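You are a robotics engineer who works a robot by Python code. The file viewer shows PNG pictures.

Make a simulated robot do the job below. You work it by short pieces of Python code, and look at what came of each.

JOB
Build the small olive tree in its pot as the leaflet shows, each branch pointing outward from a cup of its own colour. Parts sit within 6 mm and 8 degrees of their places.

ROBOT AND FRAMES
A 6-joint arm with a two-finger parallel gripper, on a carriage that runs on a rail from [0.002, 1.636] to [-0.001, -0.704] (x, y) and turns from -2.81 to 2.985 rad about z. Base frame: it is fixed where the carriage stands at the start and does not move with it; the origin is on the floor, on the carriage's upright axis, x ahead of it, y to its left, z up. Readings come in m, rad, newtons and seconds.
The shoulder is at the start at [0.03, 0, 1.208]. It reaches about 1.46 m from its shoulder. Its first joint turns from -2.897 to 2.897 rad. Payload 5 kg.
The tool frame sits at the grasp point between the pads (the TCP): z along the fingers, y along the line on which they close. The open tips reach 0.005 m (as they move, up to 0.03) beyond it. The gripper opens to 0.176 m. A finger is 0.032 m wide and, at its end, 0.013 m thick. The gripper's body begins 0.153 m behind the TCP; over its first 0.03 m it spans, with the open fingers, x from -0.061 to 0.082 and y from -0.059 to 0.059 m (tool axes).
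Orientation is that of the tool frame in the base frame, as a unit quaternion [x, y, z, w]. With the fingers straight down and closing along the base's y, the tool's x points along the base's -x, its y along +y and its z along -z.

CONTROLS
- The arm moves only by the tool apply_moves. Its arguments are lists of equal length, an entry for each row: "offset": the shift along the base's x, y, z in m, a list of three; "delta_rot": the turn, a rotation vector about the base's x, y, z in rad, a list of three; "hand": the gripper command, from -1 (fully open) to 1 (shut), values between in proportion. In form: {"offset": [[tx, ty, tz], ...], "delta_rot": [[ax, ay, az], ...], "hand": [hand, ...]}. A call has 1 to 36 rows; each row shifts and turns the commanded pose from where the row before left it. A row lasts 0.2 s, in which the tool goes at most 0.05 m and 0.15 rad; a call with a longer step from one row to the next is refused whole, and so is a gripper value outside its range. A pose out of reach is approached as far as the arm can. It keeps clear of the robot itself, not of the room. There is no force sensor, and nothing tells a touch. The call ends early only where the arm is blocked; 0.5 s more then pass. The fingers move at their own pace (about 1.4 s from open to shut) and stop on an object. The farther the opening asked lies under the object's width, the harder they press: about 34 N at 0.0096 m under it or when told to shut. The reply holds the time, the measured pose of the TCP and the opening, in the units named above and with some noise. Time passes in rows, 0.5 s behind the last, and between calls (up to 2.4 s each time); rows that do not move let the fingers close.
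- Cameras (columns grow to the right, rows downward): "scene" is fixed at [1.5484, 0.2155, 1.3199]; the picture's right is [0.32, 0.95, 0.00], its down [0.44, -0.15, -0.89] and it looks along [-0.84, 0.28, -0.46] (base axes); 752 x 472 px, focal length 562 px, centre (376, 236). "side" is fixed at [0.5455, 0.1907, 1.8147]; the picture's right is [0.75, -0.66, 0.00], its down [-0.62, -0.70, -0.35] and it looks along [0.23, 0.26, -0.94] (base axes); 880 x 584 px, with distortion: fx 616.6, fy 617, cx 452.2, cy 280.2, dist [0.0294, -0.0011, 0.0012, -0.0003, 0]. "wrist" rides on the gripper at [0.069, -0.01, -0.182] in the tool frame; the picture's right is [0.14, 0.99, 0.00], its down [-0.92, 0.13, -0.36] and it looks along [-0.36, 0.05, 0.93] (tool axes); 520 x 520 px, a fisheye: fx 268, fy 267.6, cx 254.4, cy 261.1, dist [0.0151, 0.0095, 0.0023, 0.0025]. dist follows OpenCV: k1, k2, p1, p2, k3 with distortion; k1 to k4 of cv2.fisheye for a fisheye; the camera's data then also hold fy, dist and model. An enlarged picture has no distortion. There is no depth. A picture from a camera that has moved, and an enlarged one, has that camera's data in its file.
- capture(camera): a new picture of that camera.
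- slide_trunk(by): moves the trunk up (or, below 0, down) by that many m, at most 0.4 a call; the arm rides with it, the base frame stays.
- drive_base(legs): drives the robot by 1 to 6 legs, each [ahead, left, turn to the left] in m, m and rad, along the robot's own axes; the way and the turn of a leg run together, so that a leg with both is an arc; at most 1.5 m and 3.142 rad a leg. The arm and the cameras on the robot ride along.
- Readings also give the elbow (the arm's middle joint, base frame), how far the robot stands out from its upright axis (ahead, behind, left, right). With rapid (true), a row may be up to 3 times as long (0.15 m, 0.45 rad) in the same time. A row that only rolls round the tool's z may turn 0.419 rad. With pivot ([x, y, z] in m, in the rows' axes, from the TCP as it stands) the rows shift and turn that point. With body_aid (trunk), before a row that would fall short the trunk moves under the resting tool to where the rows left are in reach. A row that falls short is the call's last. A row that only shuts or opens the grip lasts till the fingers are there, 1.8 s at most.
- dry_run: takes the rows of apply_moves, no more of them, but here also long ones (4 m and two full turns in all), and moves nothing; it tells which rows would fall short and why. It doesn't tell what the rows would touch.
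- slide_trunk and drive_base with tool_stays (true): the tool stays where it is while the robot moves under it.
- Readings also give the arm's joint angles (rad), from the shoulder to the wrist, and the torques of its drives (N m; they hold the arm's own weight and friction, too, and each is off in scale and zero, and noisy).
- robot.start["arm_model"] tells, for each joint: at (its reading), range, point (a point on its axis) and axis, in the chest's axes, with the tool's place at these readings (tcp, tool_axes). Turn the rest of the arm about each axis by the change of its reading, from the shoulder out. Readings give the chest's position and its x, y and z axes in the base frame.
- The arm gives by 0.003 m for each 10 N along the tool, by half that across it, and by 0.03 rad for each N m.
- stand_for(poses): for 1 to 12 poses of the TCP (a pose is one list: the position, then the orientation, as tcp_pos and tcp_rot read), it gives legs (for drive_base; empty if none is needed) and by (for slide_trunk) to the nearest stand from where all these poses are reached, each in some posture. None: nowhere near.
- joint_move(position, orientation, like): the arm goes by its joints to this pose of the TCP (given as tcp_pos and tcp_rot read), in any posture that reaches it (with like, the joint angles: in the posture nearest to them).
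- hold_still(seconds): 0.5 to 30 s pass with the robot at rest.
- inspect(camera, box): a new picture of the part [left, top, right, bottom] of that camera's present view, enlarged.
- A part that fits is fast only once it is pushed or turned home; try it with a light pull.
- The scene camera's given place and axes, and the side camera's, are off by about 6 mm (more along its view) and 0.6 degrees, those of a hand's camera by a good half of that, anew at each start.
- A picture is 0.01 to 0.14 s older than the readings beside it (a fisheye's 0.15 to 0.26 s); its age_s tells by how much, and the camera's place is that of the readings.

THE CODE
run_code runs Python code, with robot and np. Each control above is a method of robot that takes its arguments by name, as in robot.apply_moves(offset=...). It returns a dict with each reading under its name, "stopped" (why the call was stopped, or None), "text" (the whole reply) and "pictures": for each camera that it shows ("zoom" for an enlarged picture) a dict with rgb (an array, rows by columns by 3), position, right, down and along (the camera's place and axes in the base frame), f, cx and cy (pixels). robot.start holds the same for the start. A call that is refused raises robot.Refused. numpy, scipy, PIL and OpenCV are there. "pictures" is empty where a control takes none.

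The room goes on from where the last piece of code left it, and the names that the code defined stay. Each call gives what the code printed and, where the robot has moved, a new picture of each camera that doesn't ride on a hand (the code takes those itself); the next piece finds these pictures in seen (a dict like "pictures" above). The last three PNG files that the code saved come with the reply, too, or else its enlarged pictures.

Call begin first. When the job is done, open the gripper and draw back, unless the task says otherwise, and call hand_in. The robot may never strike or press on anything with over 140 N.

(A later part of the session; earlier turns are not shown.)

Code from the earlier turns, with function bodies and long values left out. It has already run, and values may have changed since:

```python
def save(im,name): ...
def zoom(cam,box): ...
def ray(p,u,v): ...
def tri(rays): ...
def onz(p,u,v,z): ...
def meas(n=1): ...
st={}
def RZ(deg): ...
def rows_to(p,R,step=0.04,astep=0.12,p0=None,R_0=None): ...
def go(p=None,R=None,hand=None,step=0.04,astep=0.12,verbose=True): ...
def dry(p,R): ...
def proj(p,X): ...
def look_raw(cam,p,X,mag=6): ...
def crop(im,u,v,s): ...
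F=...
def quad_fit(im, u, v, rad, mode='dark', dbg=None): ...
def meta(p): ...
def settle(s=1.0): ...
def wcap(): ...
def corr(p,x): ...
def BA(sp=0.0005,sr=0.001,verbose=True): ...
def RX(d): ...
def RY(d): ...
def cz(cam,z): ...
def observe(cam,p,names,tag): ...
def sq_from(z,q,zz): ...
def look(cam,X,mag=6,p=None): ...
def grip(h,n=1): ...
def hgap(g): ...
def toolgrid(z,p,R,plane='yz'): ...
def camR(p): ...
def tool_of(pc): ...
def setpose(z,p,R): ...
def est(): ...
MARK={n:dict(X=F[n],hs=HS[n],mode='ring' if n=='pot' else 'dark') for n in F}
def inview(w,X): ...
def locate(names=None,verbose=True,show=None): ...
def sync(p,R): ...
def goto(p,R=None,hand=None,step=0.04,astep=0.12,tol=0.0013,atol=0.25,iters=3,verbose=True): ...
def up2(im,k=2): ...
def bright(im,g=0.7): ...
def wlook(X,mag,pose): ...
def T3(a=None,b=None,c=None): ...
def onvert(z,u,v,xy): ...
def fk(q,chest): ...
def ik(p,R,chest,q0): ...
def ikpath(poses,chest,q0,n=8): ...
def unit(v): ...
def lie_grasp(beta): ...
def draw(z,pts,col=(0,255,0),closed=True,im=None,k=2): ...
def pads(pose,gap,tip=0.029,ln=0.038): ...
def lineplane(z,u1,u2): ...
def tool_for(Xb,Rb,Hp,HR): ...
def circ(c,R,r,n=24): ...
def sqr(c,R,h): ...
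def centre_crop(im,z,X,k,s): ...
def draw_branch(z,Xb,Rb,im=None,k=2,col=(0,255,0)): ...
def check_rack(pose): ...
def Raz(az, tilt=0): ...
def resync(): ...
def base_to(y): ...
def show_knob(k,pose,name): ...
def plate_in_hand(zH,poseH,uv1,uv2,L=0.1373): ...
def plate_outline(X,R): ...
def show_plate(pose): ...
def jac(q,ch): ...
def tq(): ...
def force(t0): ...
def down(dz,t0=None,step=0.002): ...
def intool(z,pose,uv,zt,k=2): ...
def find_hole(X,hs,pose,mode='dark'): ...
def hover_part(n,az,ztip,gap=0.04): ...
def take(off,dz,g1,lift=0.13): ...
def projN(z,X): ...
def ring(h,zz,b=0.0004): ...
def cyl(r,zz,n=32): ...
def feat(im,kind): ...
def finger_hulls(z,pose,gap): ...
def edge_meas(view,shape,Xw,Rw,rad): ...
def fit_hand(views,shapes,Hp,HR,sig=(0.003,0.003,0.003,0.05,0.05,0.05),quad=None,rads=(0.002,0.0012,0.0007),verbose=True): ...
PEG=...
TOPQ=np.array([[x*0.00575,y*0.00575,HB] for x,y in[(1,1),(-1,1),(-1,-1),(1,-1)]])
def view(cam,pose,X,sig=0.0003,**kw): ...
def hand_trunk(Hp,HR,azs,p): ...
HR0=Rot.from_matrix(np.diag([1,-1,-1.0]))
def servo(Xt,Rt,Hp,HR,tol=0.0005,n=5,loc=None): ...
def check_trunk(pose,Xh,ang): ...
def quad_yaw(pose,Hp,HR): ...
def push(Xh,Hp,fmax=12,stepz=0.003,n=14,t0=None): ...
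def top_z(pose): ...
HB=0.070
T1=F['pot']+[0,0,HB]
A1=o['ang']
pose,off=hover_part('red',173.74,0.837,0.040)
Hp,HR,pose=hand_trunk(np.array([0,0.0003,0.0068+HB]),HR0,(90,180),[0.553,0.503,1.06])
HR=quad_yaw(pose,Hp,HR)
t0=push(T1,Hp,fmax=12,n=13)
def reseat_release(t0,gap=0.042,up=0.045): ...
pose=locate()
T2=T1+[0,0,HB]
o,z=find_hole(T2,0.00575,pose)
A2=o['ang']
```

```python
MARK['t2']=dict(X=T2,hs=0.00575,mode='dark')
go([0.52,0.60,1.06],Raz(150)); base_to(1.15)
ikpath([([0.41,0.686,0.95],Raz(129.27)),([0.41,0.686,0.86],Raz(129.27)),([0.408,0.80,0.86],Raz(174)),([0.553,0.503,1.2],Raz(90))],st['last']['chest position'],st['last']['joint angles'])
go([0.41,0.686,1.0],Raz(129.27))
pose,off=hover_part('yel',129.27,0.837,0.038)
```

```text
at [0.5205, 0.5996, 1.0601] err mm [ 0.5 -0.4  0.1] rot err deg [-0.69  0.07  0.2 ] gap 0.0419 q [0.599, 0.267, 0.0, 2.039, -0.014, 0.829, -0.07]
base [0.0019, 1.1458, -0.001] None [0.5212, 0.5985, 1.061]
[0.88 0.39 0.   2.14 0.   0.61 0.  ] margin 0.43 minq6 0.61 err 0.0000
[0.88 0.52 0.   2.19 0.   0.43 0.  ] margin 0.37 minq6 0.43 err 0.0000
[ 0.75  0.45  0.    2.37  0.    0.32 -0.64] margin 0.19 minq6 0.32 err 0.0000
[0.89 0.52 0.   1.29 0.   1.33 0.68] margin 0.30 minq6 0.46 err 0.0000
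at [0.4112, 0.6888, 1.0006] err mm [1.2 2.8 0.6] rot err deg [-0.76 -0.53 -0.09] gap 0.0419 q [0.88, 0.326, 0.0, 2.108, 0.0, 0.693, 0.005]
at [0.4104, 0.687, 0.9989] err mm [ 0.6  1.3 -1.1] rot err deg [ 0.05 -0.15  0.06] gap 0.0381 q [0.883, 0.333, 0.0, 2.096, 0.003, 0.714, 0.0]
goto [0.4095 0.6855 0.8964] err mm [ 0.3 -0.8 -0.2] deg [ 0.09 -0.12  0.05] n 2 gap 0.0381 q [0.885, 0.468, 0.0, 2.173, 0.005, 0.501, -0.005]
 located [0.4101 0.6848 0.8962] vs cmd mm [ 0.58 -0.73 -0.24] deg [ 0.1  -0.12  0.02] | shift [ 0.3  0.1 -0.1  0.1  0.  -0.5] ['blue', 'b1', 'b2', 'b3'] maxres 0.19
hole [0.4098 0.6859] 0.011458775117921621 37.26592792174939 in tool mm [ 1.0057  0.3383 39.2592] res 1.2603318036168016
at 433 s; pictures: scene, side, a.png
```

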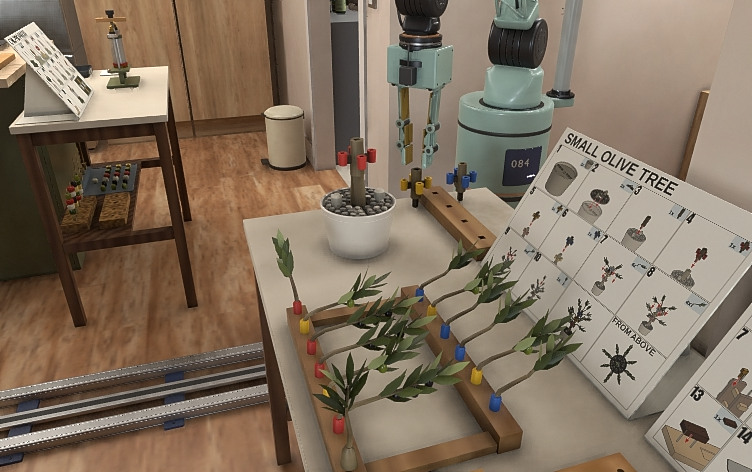

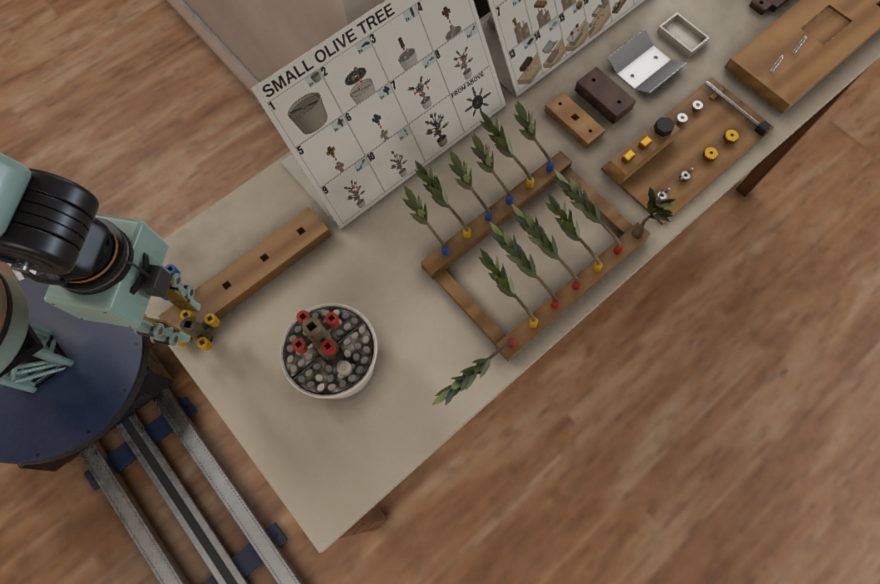

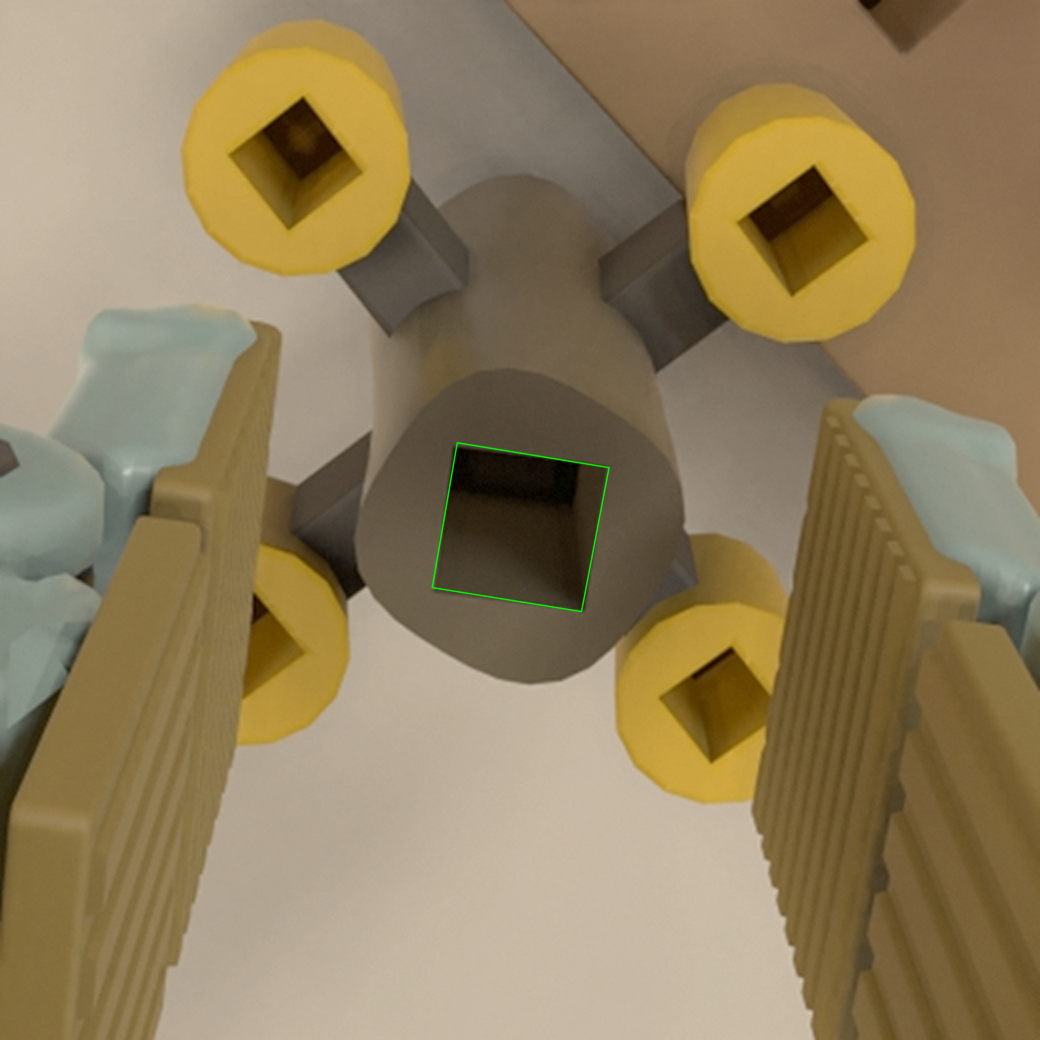

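```python
def cups_yaw(pose,Hp,HR,offs):
    Rb=pose[1]*HR; Xs=pose[0]+pose[1].apply(Hp); ds=[]
    for a in offs:
        X=Xs+Rb.apply(RZ(a).apply([0.029,0,HB-0.024])); o,z=find_hole(X,0.00383,pose)
        if o is None or o['res']>0.4 or abs(o['L']-0.00766)>0.0006: continue
        v=Rb.inv().apply(np.array([*o['X'],X[2]])-Xs); d=(np.degrees(np.arctan2(v[1],v[0]))-a+180)%360-180
        ds.append(((o['ang']-Rb.as_euler('ZYX',degrees=True)[0]-a+45)%90-45,d,np.hypot(*v[:2])))
    print('cups (hole yaw, bearing, radius)',np.round(ds,4).tolist()); return HR*RZ(np.mean([d[0] for d in ds]))
take(off,0.0325,0.030,lift=0.25); MARK.pop('yel')
Hp,HR,pose=hand_trunk(np.array([0,0.0003,0.0068+HB]),HR0,(90,180),[0.553,0.503,1.125]); print(Hp); quad_yaw(pose,Hp,HR); HR=cups_yaw(pose,Hp,HR,(45,-45))
sync(*pose)
pose=servo(T2+[0,0,0.030],RZ(180+A2),Hp,HR); check_trunk(pose,T2,A2)
```

```text
at [0.4104, 0.6877, 0.8635] err mm [ 1.5  1.4 -0.4] rot err deg [-0.21  0.1   0.06] gap 0.0381 q [0.881, 0.513, 0.0, 2.196, -0.007, 0.431, 0.01]
gap 0.0242 [ 0.2  0.1 -0.8] [0.4104 0.6872 0.8634]
at [0.408, 0.6848, 1.115] err mm [-0.9 -1.5  1.1] rot err deg [-0.31  0.15  0.06] gap 0.0242 q [0.885, 0.22, 0.0, 1.969, -0.005, 0.948, 0.003]
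gap 0.0242
 located [0.5515 0.5028 1.1252] vs cmd mm [-1.54 -0.23  0.23] deg [-0.29  0.34  0.12] | shift [-1.   0.  -0.2 -0.1  0.8  0.4] ['b1', 'b2', 'b3'] maxres 0.09
 located [0.5542 0.5014 1.1259] vs cmd mm [ 1.22 -1.55  0.86] deg [-0.16 -0.12 -0.15] | shift [ 1.  -0.   1.   0.5 -0.4 -1.7] ['blue', 'b1', 'b2', 'b3'] maxres 0.21
fit d mm [-0.08 -0.   -0.14] deg [-0.39 -0.57  7.16] sd [0.19 0.19 0.22] [0.16 0.17 0.34] view shifts [[0.2, 0.1, -0.3], [-0.0, 0.1, 0.3], [0.0, -0.0, -0.0]] n [77, 77, 0] med res mm 0.055
[-0.0001  0.0003  0.0769]
yaw by quad -6.93 size 0.011504819463116782
cups (hole yaw, bearing, radius) []
numpy/_core/fromnumeric.py:3860: RuntimeWarning: Mean of empty slice.
  return _methods._mean(a, axis=axis, dtype=dtype,
numpy/_core/_methods.py:144: RuntimeWarning: invalid value encountered in scalar divide
  ret = ret.dtype.type(ret / rcount)
Traceback (most recent call last):
  File "code57", line 10, in <module>
    Hp,HR,pose=hand_trunk(np.array([0,0.0003,0.0068+HB]),HR0,(90,180),[0.553,0.503,1.125]); print(Hp); quad_yaw(pose,Hp,HR); HR=cups_yaw(pose,Hp,HR,(45,-45))
                                                                                                                                ~~~~~~~~^^^^^^^^^^^^^^^^^^^^^
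  File "code57", line 8, in cups_yaw
    print('cups (hole yaw, bearing, radius)',np.round(ds,4).tolist()); return HR*RZ(np.mean([d[0] for d in ds]))
                                                                              ~~^~~~~~~~~~~~~~~~~~~~~~~~~~~~~~~~
ValueError: Found zero norm quaternions in `quat`.
at 448 s; pictures: scene, side, a.png
```

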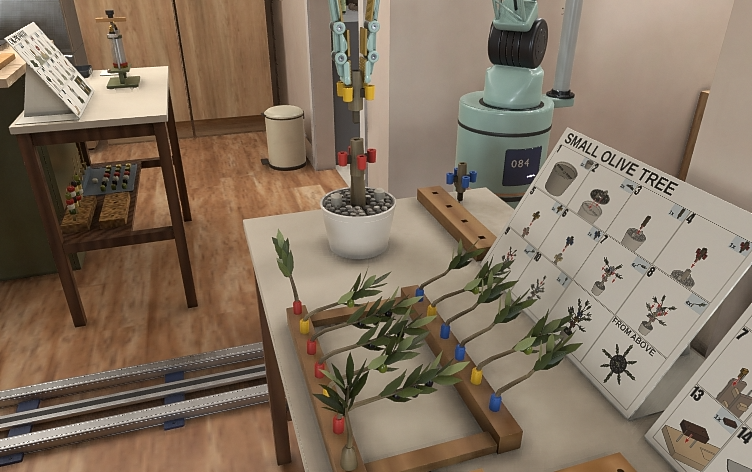

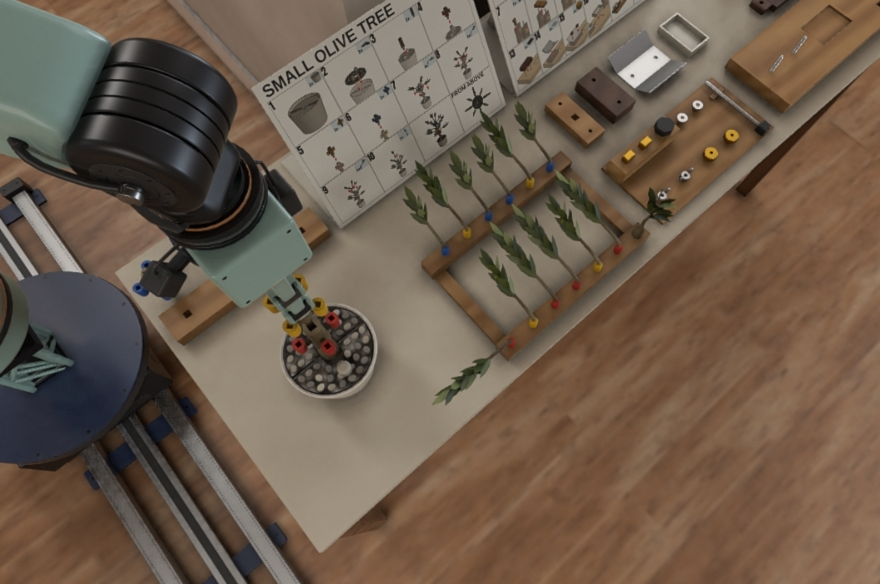

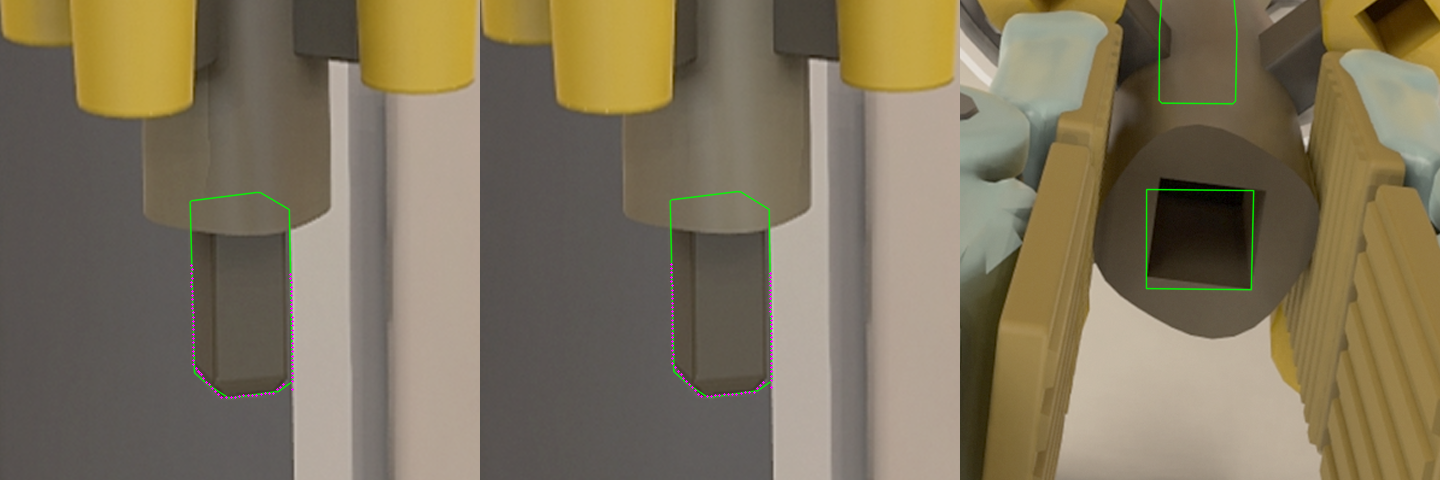

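```python
def hand_trunk(Hp,HR,azs,p):
    views=[]
    for i,az in enumerate(azs):
        go(p,Raz(az),verbose=False); settle(1.2); pose=locate()
        if i==0: HR=quad_yaw(pose,Hp,HR)
        Xs=pose[0]+pose[1].apply(Hp); views.append(view('scene',pose,Xs+[0,0,0.02],focus=[0,0,-0.005]))
    Xt=pose[0]+pose[1].apply(Hp+HR.apply([0,0,HB])); o,z=find_hole(Xt,0.00575,pose)
    views.append(dict(cam='wrist',z=z,pose=pose,gap=st['last']['finger_gap'],sig=1e-6,quad=o['q'],focus=[0,0,HB]))
    Hp,HR,tiles,pl=fit_hand(views,[PEG],Hp,HR,sig=(0.003,0.003,0.003,0.05,0.05,0.001),quad=TOPQ,rads=(0.003,0.0015,0.0007)); save(np.hstack(tiles),'a.png')
    return Hp,HR,pose
X=np.array([0.41,0.7357,0.7909]); pose=locate(); o,z=find_hole(X,0.0064,pose); print(o['X'],o['L']); MARK['b0']=dict(X=np.array([*o['X'],0.7909]),hs=0.0064,mode='dark')
for n in('b1','b2','b3'): MARK[n]['hs']=0.0064
Hp,HR,pose=hand_trunk(np.array([0,0.0003,0.0068+HB]),HR0,(90,180),[0.553,0.56,1.125]); print(Hp); quad_yaw(pose,Hp,HR)
sync(*pose); go([0.553,0.503,1.125])
pose=servo(T2+[0,0,0.030],RZ(180+A2),Hp,HR); check_trunk(pose,T2,A2)
```

```text
located [0.5542 0.5015 1.1259] vs cmd mm [ 1.23 -1.55  0.85] deg [-0.16 -0.12 -0.15] | shift [ 1.  -0.   1.   0.5 -0.4 -1.6] ['blue', 'b1', 'b2', 'b3'] maxres 0.2
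[0.4099 0.7356] 0.012691488677382826
 located [0.5525 0.5586 1.1244] vs cmd mm [-0.5  -1.39 -0.6 ] deg [-0.03  0.04  0.17] | shift [-1.7  0.6  0.5  0.8  1.   0.4] ['b1', 'b2', 'b3', 'b0'] maxres 0.22
yaw by quad 0.1 size 0.011501648921472533
 located [0.5538 0.5589 1.1256] vs cmd mm [ 0.76 -1.1   0.61] deg [ 0.15 -0.03 -0.19] | shift [-0.4 -0.6  0.6  0.4 -0.7  0.7] ['blue', 'b1', 'b2', 'b3', 't2', 'b0'] maxres 0.17
fit d mm [0.07 0.02 0.18] deg [0.12 0.01 0.03] sd [0.19 0.19 0.21] [0.16 0.17 0.06] view shifts [[-0.1, -0.1, 0.3], [0.1, -0.2, -0.2], [-0.0, 0.0, -0.0]] n [74, 76, 0] med res mm 0.055
[0.0001 0.0003 0.0766]
yaw by quad -0.02 size 0.011487582814113306
at [0.5517, 0.5014, 1.1245] err mm [-1.3 -1.6 -0.5] rot err deg [0.2  0.03 0.07] gap 0.0242 q [0.894, 0.55, 0.0, 1.405, 0.005, 1.19, -0.894]
  servo err mm [-0.37  0.28  0.1 ] deg [-0.23 -0.03  0.09]
fit d mm [-0.02  0.06  0.03] deg [ 0.03 -0.02  0.07] sd [0.29 0.22 0.22] [0.11 0.11 0.11] view shifts [[0.0, -0.1, 0.0], [0.0, 0.0, 0.0]] n [75, 0] med res mm 0.060
scene-fit offset mm [-0.324   0.1568 30.1693]
at 460 s; pictures: scene, side, a.png, b.png
```

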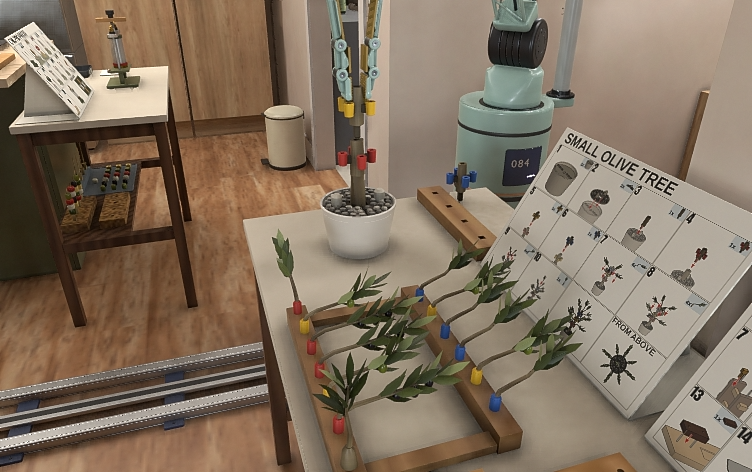

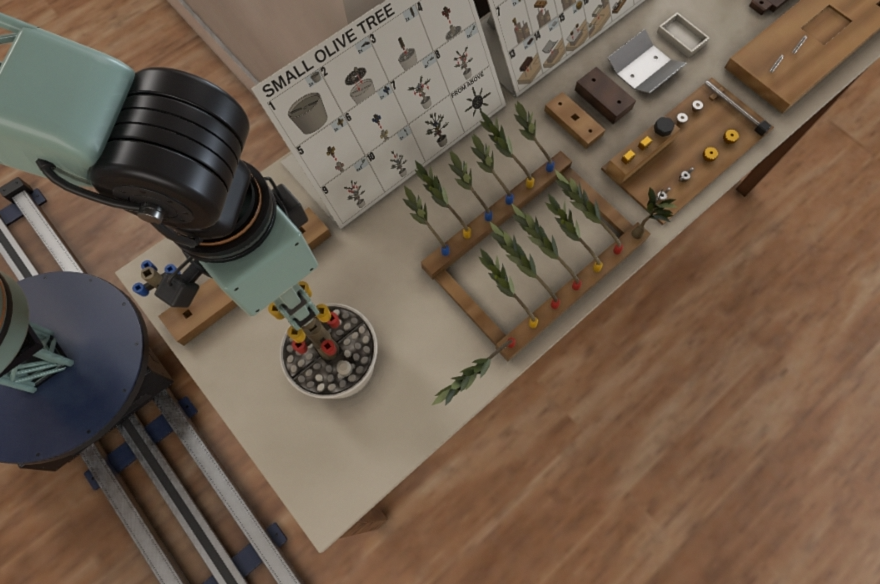

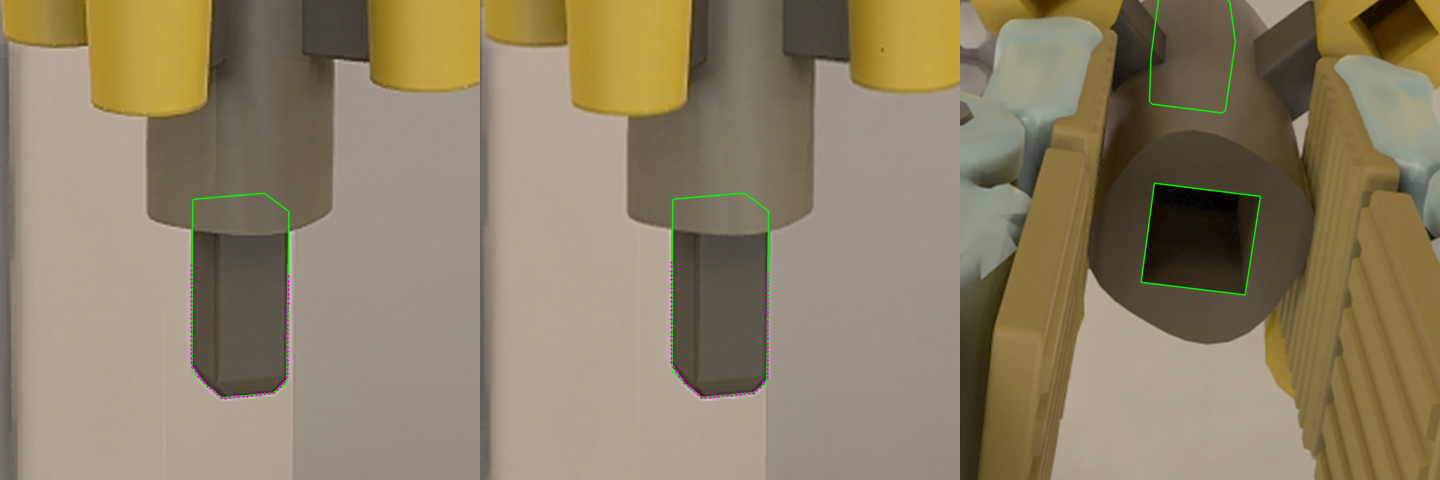

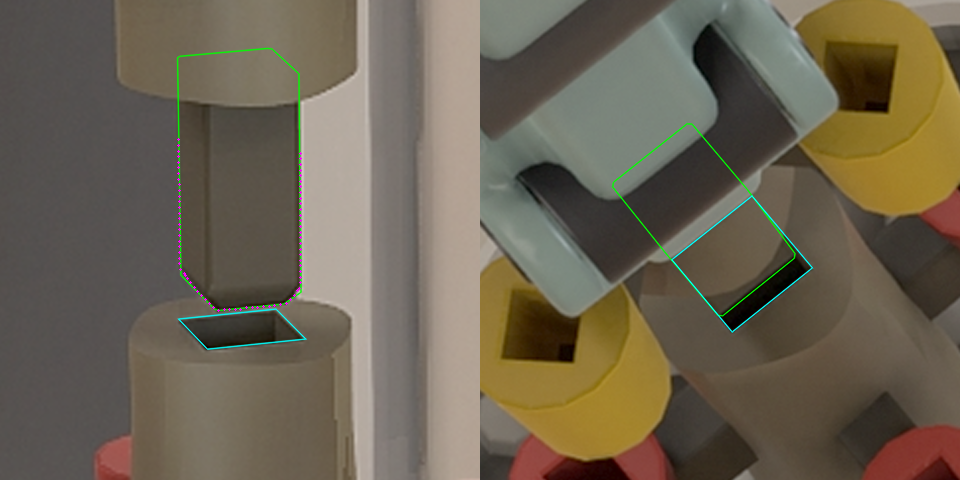

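```python
MARK.pop('t2')
t0=push(T2,Hp,fmax=12,n=13)
pe,Re,w=est(); dz=(pe+Re.apply(Hp)-T2)[2]
assert abs(dz)<0.002
down(-0.003,t0); reseat_release(t0,0.040); pose=locate()
T3_=T2+[0,0,HB]; o,z=find_hole(T3_,0.00575,pose); print(o['X'],o['L'],o['ang'],o['res']); T3_[:2]=o['X']; A3=o['ang']
z=look('scene',T2,4); save(bright(z['rgb']),'b.png')
go([0.45,0.72,1.12],Raz(173.9)); go([0.408,0.8036,1.0])
pose,off=hover_part('blue',173.92,0.837,0.036)
```

```text
seat off mm [-0.3  0.8 26. ] F [-0.2 -0.1 -0.2] gap 0.0242
  seat off mm [ 0.3  0.2 22.7] F [ 0.2 -0.1 -0.4] gap 0.0242
  seat off mm [ 0.2  0.4 21. ] F [ 0.1  0.1 -0.4] gap 0.0242
  seat off mm [ 0.9 -0.4 17.3] F [-0.3  0.   0.1] gap 0.0242
  seat off mm [ 0.1 -1.1 13.9] F [ 0.2  0.  -0.4] gap 0.0242
  seat off mm [ 0.4  0.4 11.9] F [-0.   0.  -0.1] gap 0.0242
  seat off mm [-0.9  1.   8.6] F [ 0.3 -0.2 -0.1] gap 0.0242
  seat off mm [-0.3 -0.8  6. ] F [-0.1  0.1 -0.2] gap 0.0242
  seat off mm [ 0.6 -0.1  3.2] F [ 0.1 -0.1 -0.3] gap 0.0242
  seat off mm [ 0.9 -0.7  0.1] F [ 0.1 -0.  -0.4] gap 0.0242
  seat off mm [ 0.9 -0.5 -0.1] F [-0.5  0.6  6.6] gap 0.0242
  seat off mm [ 0.8 -0.4 -0.2] F [-0.3  0.6 12.6] gap 0.0242
z 1.0676 lag mm [-0.1 -0.3  3.2] tq [  2.62 -53.59  -2.75 -12.29   0.06  -0.03  -0.52] F [-0.1  0.4  6.3] gap 0.0242
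z 1.0677 lag mm [-0.1 -0.3  1.3] tq [  2.48 -54.92  -2.88 -13.32   0.11   0.06  -0.57] F [-0.1  0.2  4.3] gap 0.0242
after release [ 0.1 -0.3 -0.1]
 located [0.5541 0.5031 1.1109] vs cmd mm [ 0.    0.74 -0.56] deg [-0.2  -0.12  0.07] | shift [-0.4 -0.1 -0.  -0.1  0.3 -0. ] ['blue', 'b1', 'b2', 'b3', 'b0'] maxres 0.19
[0.554  0.5026] 0.01151380751837691 0.36262242042896237 0.1275141815340022
at [0.4497, 0.72, 1.1199] err mm [-0.3  0.  -0.1] rot err deg [-0.7  -0.19  0.37] gap 0.0399 q [0.794, 0.216, 0.0, 1.965, -0.007, 0.948, -0.688]
at [0.4089, 0.8045, 0.9981] err mm [ 0.9  0.9 -1.9] rot err deg [-0.81 -0.19  0.37] gap 0.0399 q [0.731, 0.227, 0.0, 2.274, -0.014, 0.628, -0.62]
at [0.4097, 0.8043, 1.0005] err mm [1.7 0.7 0.5] rot err deg [-0.25 -0.45  0.24] gap 0.0359 q [0.738, 0.227, 0.0, 2.271, 0.0, 0.635, -0.637]
goto [0.408  0.8033 0.8966] err mm [ 0.2  0.8 -1.1] deg [-0.02  0.13 -0.2 ] n 2 gap 0.0359 q [0.738, 0.387, 0.0, 2.356, -0.009, 0.4, -0.621]
 located [0.4084 0.8034 0.8968] vs cmd mm [0.43 0.16 0.2 ] deg [-0.03  0.15 -0.21] | shift [ 0.3 -0.6  1.3 -0.2  0.4 -0.3] ['blue', 'b2', 'b0'] maxres 0.22
hole [0.408  0.8036] 0.011562402422942507 -5.902032887281461 in tool mm [ 0.2743  0.137  39.7035] res 0.16358215100011428
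at 488 s; pictures: scene, side, b.png, a.png
```

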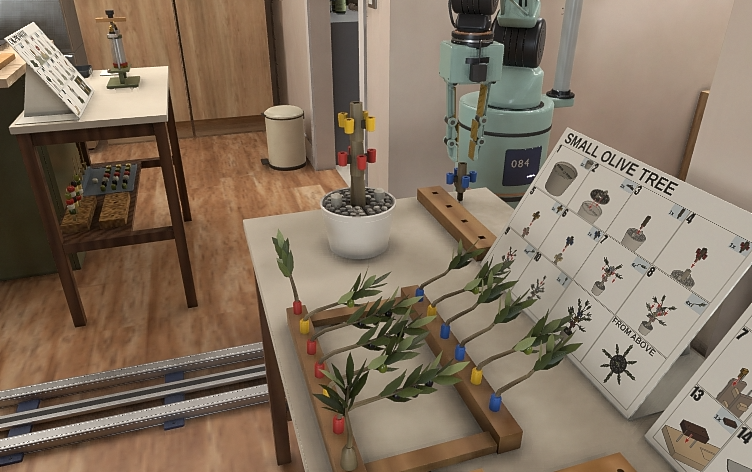

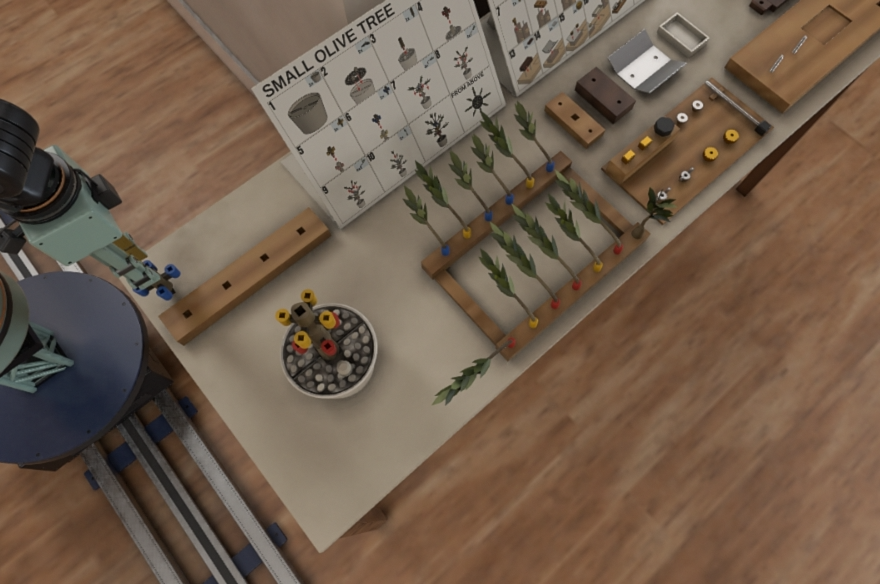

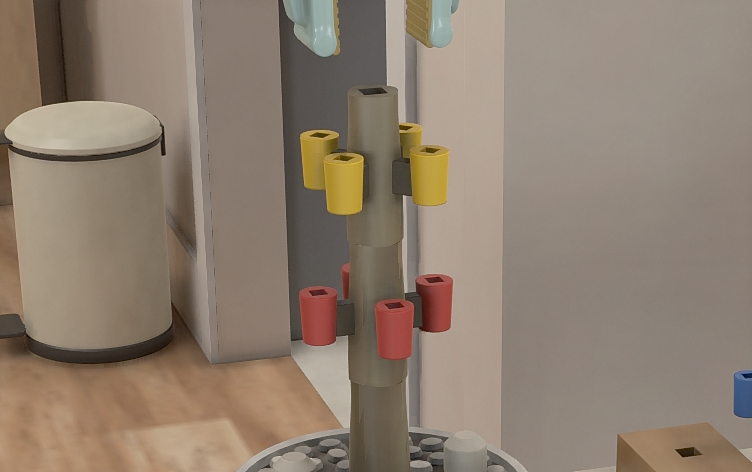

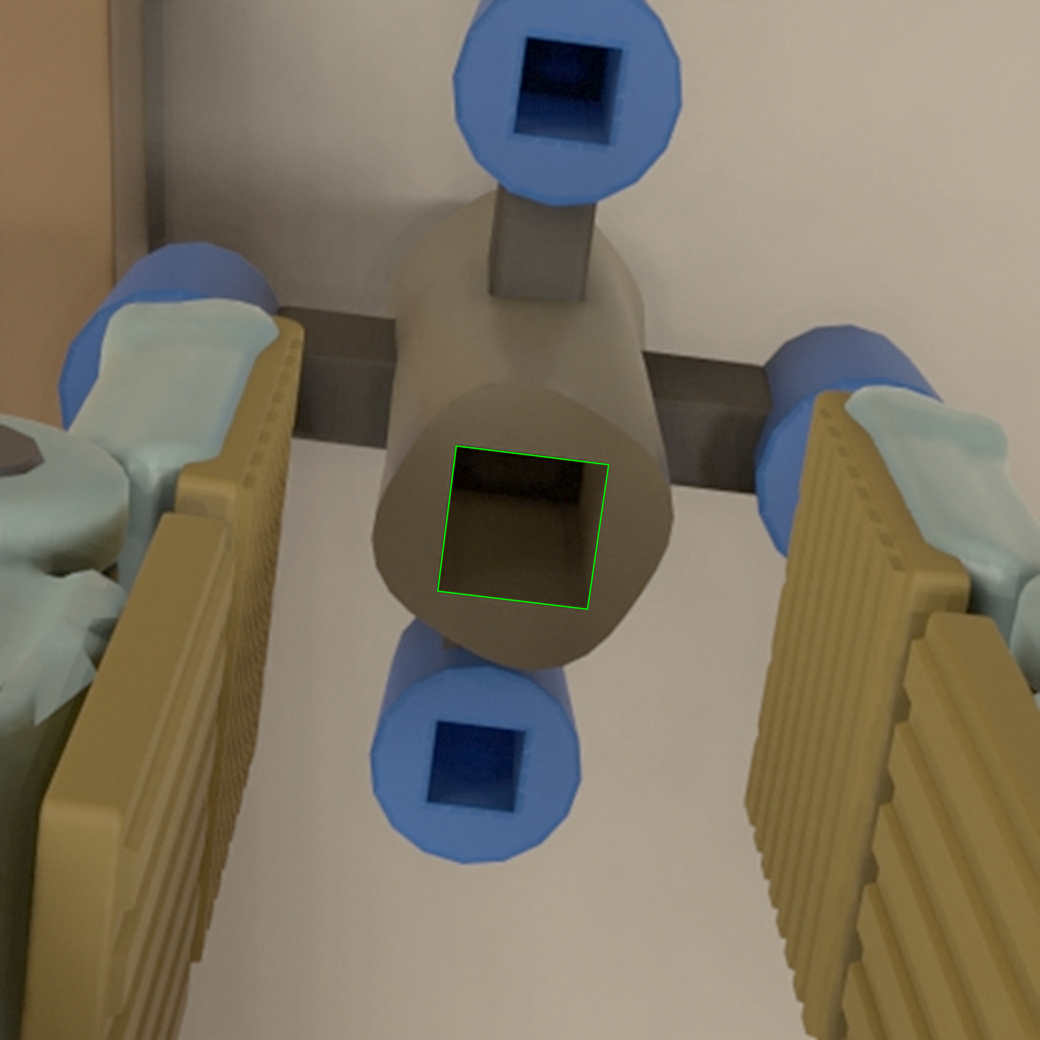

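```python
take(off,0.033,0.028,lift=0.2); MARK.pop('blue'); MARK['t3']=dict(X=T3_,hs=0.00575,mode='dark')
go([0.47,0.70,1.195])
Hp,HR,pose=hand_trunk(np.array([0,0.0003,0.0068+HB]),HR0,(90,180),[0.553,0.56,1.195]); print(Hp); quad_yaw(pose,Hp,HR)
sync(*pose); go([0.553,0.503,1.195]); MARK.pop('t3')
pose=servo(T3_+[0,0,0.030],RZ(180+A3),Hp,HR); check_trunk(pose,T3_,A3)
```

```text
at [0.4068, 0.8026, 0.8637] err mm [-0.9 -0.5  0.1] rot err deg [-0.1   0.24 -0.23] gap 0.0359 q [0.74, 0.442, 0.0, 2.377, -0.009, 0.326, -0.621]
gap 0.0224 [ 0.1 -0.2 -0.3] [0.4068 0.8034 0.864 ]
at [0.4048, 0.8028, 1.0654] err mm [-2.9 -0.3  1.8] rot err deg [-0.1   0.24 -0.23] gap 0.0224 q [0.744, 0.154, 0.0, 2.196, -0.005, 0.794, -0.63]
gap 0.0224
at [0.4691, 0.7005, 1.1948] err mm [-0.9  0.5 -0.2] rot err deg [ 0.13  0.34 -0.22] gap 0.0224 q [0.794, 0.215, 0.0, 1.791, -0.002, 1.14, -0.682]
 located [0.5519 0.5588 1.1959] vs cmd mm [-1.1  -1.2   0.86] deg [ 0.35  0.32 -0.26] | shift [-1.4  0.6 -0.1  0.5  1.3  0.3] ['b1', 'b2', 'b3', 'b0'] maxres 0.23
yaw by quad 3.02 size 0.011128706399678738
 located [0.5531 0.5594 1.1951] vs cmd mm [ 0.06 -0.59  0.12] deg [ 0.01  0.35 -0.45] | shift [-0.5 -0.9 -0.4 -1.  -0.7 -0.9] ['b1', 'b2', 'b3', 'b0', 't3'] maxres 0.16
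fit d mm [-1.02  0.24 -0.19] deg [ 0.07  0.11 -0.05] sd [0.19 0.19 0.21] [0.16 0.17 0.06] view shifts [[-0.2, -0.2, 0.0], [-0.0, 0.2, 0.1], [-0.0, -0.0, -0.0]] n [79, 80, 0] med res mm 0.052
[-0.001   0.0001  0.077 ]
yaw by quad -2.66 size 0.011501968335995627
at [0.5541, 0.5013, 1.1936] err mm [ 1.1 -1.7 -1.4] rot err deg [ 0.34  0.11 -0.01] gap 0.0224 q [0.89, 0.529, 0.0, 1.288, -0.002, 1.335, -0.88]
  servo err mm [ 0.39 -0.07  0.43] deg [-0.18 -0.02  0.4 ]
  servo err mm [0.07 0.63 0.05] deg [ 0.27 -0.23 -0.15]
  servo err mm [-0.12  0.17 -0.07] deg [-0.22 -0.04 -0.18]
fit d mm [ 0.08 -0.06 -0.11] deg [-0.   -0.03 -0.17] sd [0.29 0.22 0.22] [0.11 0.11 0.11] view shifts [[-0.1, 0.1, -0.1], [0.0, 0.0, 0.0]] n [78, 0] med res mm 0.107
scene-fit offset mm [-0.2779  0.2891 29.7225]
at 512 s; pictures: scene, side, a.png, b.png
```

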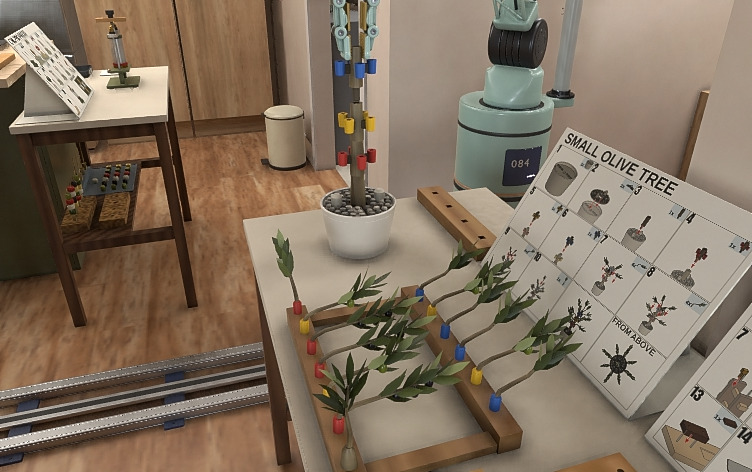

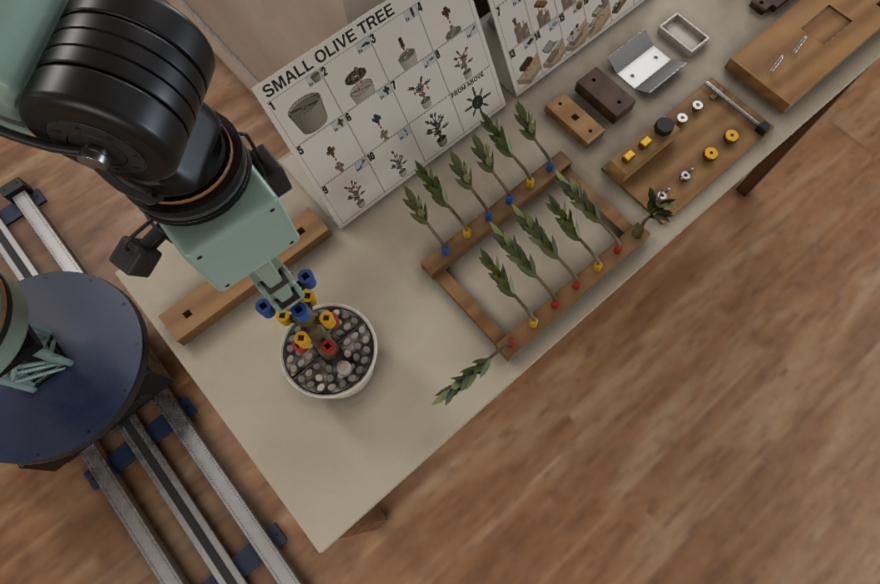

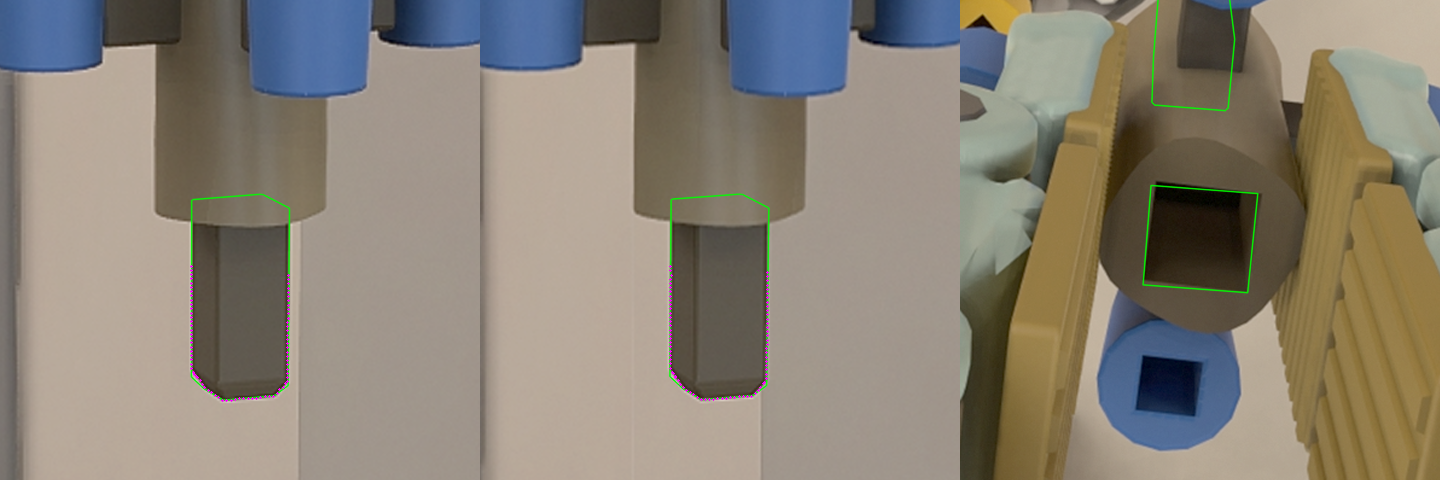

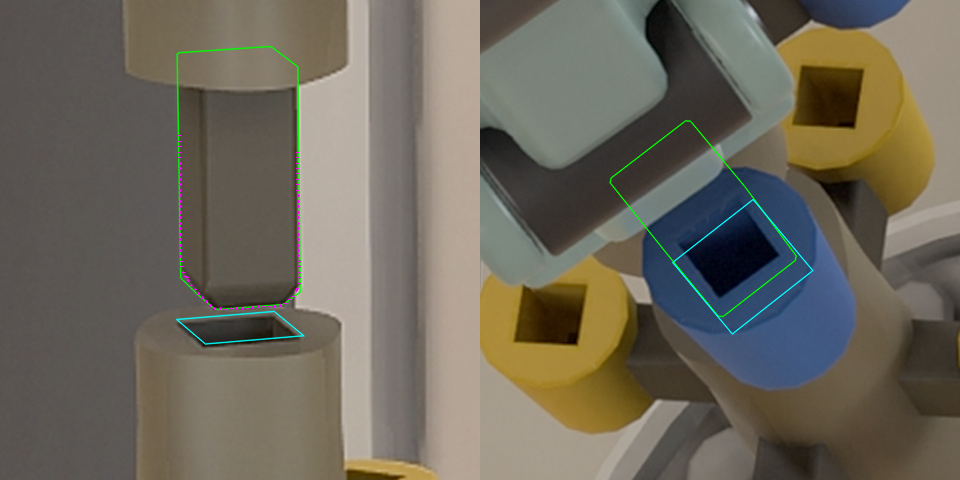

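```python
HR=quad_yaw(pose,Hp,HR); cups_yaw(pose,Hp,HR,(0,180))
sync(*pose)
pose=servo(T3_+[0,0,0.030],RZ(180+A3),Hp,HR); check_trunk(pose,T3_,A3); quad_yaw(pose,Hp,HR)
```

```text
yaw by quad -2.52 size 0.011502731488149847
cups (hole yaw, bearing, radius) [[0.1337, -0.6604, 0.0291], [-0.1812, 0.3134, 0.0286]]
  servo err mm [-0.47  0.27 -0.23] deg [0.06 0.11 0.07]
fit d mm [-0.05 -0.01 -0.  ] deg [-0.02 -0.01  0.05] sd [0.29 0.22 0.22] [0.11 0.11 0.11] view shifts [[0.1, 0.0, -0.0], [0.0, 0.0, 0.0]] n [78, 0] med res mm 0.051
scene-fit offset mm [-0.3623  0.2995 29.7651]
yaw by quad -0.07 size 0.011499582940810275
at 513 s; pictures: scene, side, b.png
```

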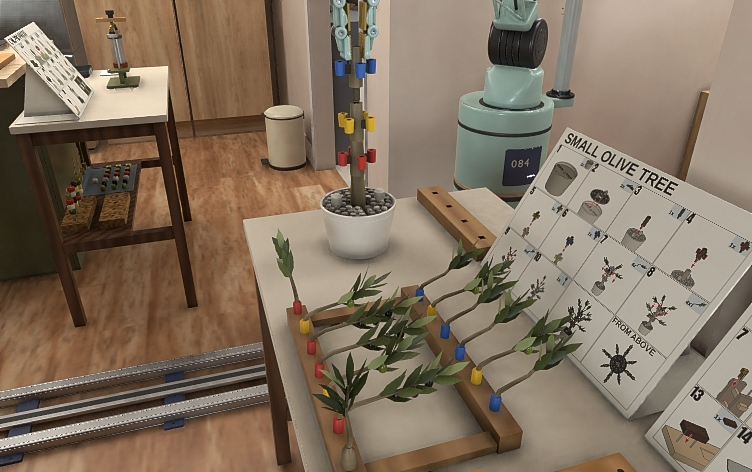

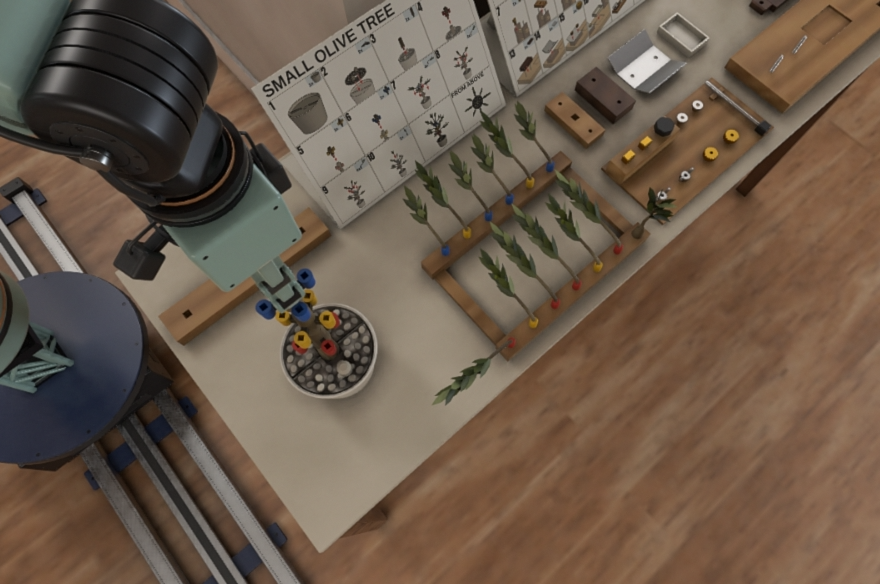

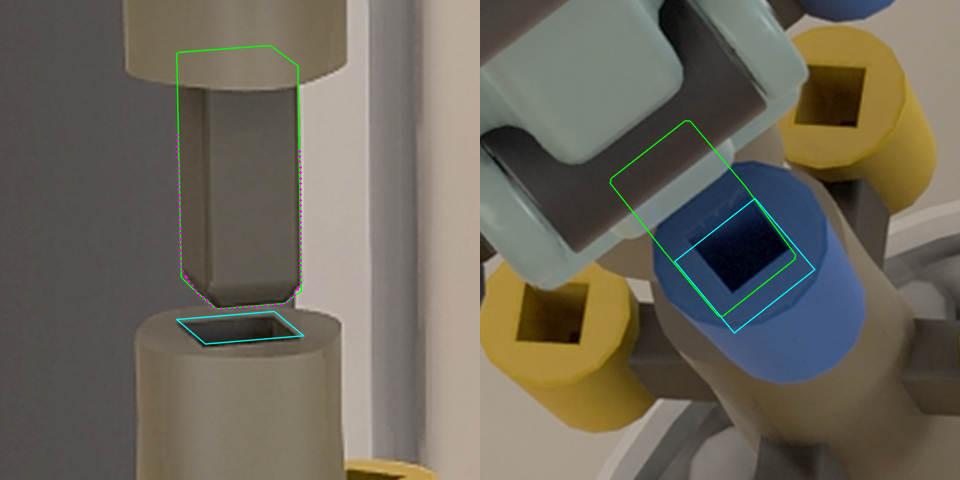

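```python
go(st['p']+[0.0003,-0.0002,0],verbose=False); settle(0.6)
t0=push(T3_,Hp,fmax=12,n=13)
pe,Re,w=est(); dz=(pe+Re.apply(Hp)-T3_)[2]
assert abs(dz)<0.002
down(-0.003,t0); reseat_release(t0,0.040); pose=locate()
T4=T3_+[0,0,HB]; o,z=find_hole(T4,0.00575,pose); print(o['X'],o['L'],o['ang'],o['res']); T4[:2]=o['X']; A4=o['ang']
for az in (0,180):
    X=T4+RZ(az+A4).apply([0.029,0,-0.024]); o,z=find_hole(X,0.00383,pose); print('cup',o['X']-X[:2],o['L'],o['ang'])
go([0.70,0.45,1.2],Raz(135)); base_to(0.6)
goto([0.90,0.36,1.0],Raz(90),iters=2); pose=locate()
w=wcap(); save(up2(w['rgb']),'a.png')
z=look('scene',T2,3); save(bright(z['rgb']),'b.png')
```

```text
seat off mm [ 0.3  0.  27.7] F [0.1 0.2 0.1] gap 0.0224
  seat off mm [ 0.3 -0.2 24.9] F [0.1 0.1 0.1] gap 0.0224
  seat off mm [ 0.2 -0.8 21. ] F [ 0.1 -0.1 -0.1] gap 0.0224
  seat off mm [ 1.5 -0.6 18.2] F [ 0.1 -0.1  0. ] gap 0.0224
  seat off mm [ 1.  -0.2 15.5] F [ 0.  -0.1  0.3] gap 0.0224
  seat off mm [ 1.2 -0.9 11.9] F [ 0.1 -0.   0. ] gap 0.0224
  seat off mm [ 0.  -0.7  9.4] F [0.2 0.  0.1] gap 0.0224
  seat off mm [ 1.4 -0.5  5.5] F [ 0.1 -0.1 -0.2] gap 0.0224
  seat off mm [ 0.7 -0.4  2.5] F [-0.  -0.  -0.5] gap 0.0224
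  seat off mm [0.7 0.1 1.3] F [ 0.1 -0.  -0.2] gap 0.0224
  seat off mm [ 0.3 -1.4  0.5] F [-0.1  0.2  4.5] gap 0.0224
  seat off mm [ 0.4 -1.4  0.4] F [-0.1  0.2 12.5] gap 0.0224
z 1.1383 lag mm [ 0.1 -1.3  3.5] tq [  2.46 -52.27  -2.86 -12.88   0.13   0.13  -0.56] F [0.  0.1 6.5] gap 0.0224
z 1.1383 lag mm [ 0.  -1.3  1.5] tq [  2.33 -55.26  -2.6  -14.5    0.17   0.2   -0.55] F [ 0.  -0.2  2.9] gap 0.0224
after release [ 0.2 -0.1  0.2]
 located [0.5529 0.5023 1.182 ] vs cmd mm [-0.6   0.14  0.22] deg [-0.01  0.04  0.08] | shift [-0.4 -0.8 -0.1 -0.8  0.7 -0. ] ['b1', 'b2', 'b3', 'b0'] maxres 0.21
[0.5543 0.5023] 0.011511720007451352 0.3373212405782854 0.10502475798057692
cup [0.     0.0001] 0.007627283660407594 0.24285144257571062
cup [0.0001 0.    ] 0.007632301120138774 0.3968645184212784
at [0.6983, 0.4496, 1.2015] err mm [-1.7 -0.4  1.5] rot err deg [ 0.26  0.02 -0.03] gap 0.0402 q [0.808, 0.801, 0.0, 0.749, 0.002, 1.595, -0.023]
base [0.0046, 0.6008, 0.011] None [0.7007, 0.4518, 1.2014]
goto [0.9  0.36 1.  ] err mm [-1.6  1.3 -1. ] deg [-0.36 -0.12 -0.23] n 2 gap 0.0402 q [0.276, 0.724, 0.0, 1.344, -0.007, 1.068, 1.311]
 located [0.8984 0.3613 0.999 ] vs cmd mm [-1.6   1.31 -1.01] deg [-0.36 -0.12 -0.23] | shift [0. 0. 0. 0. 0. 0.] [] maxres None
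at 553 s; pictures: scene, side, a.png, b.png
```

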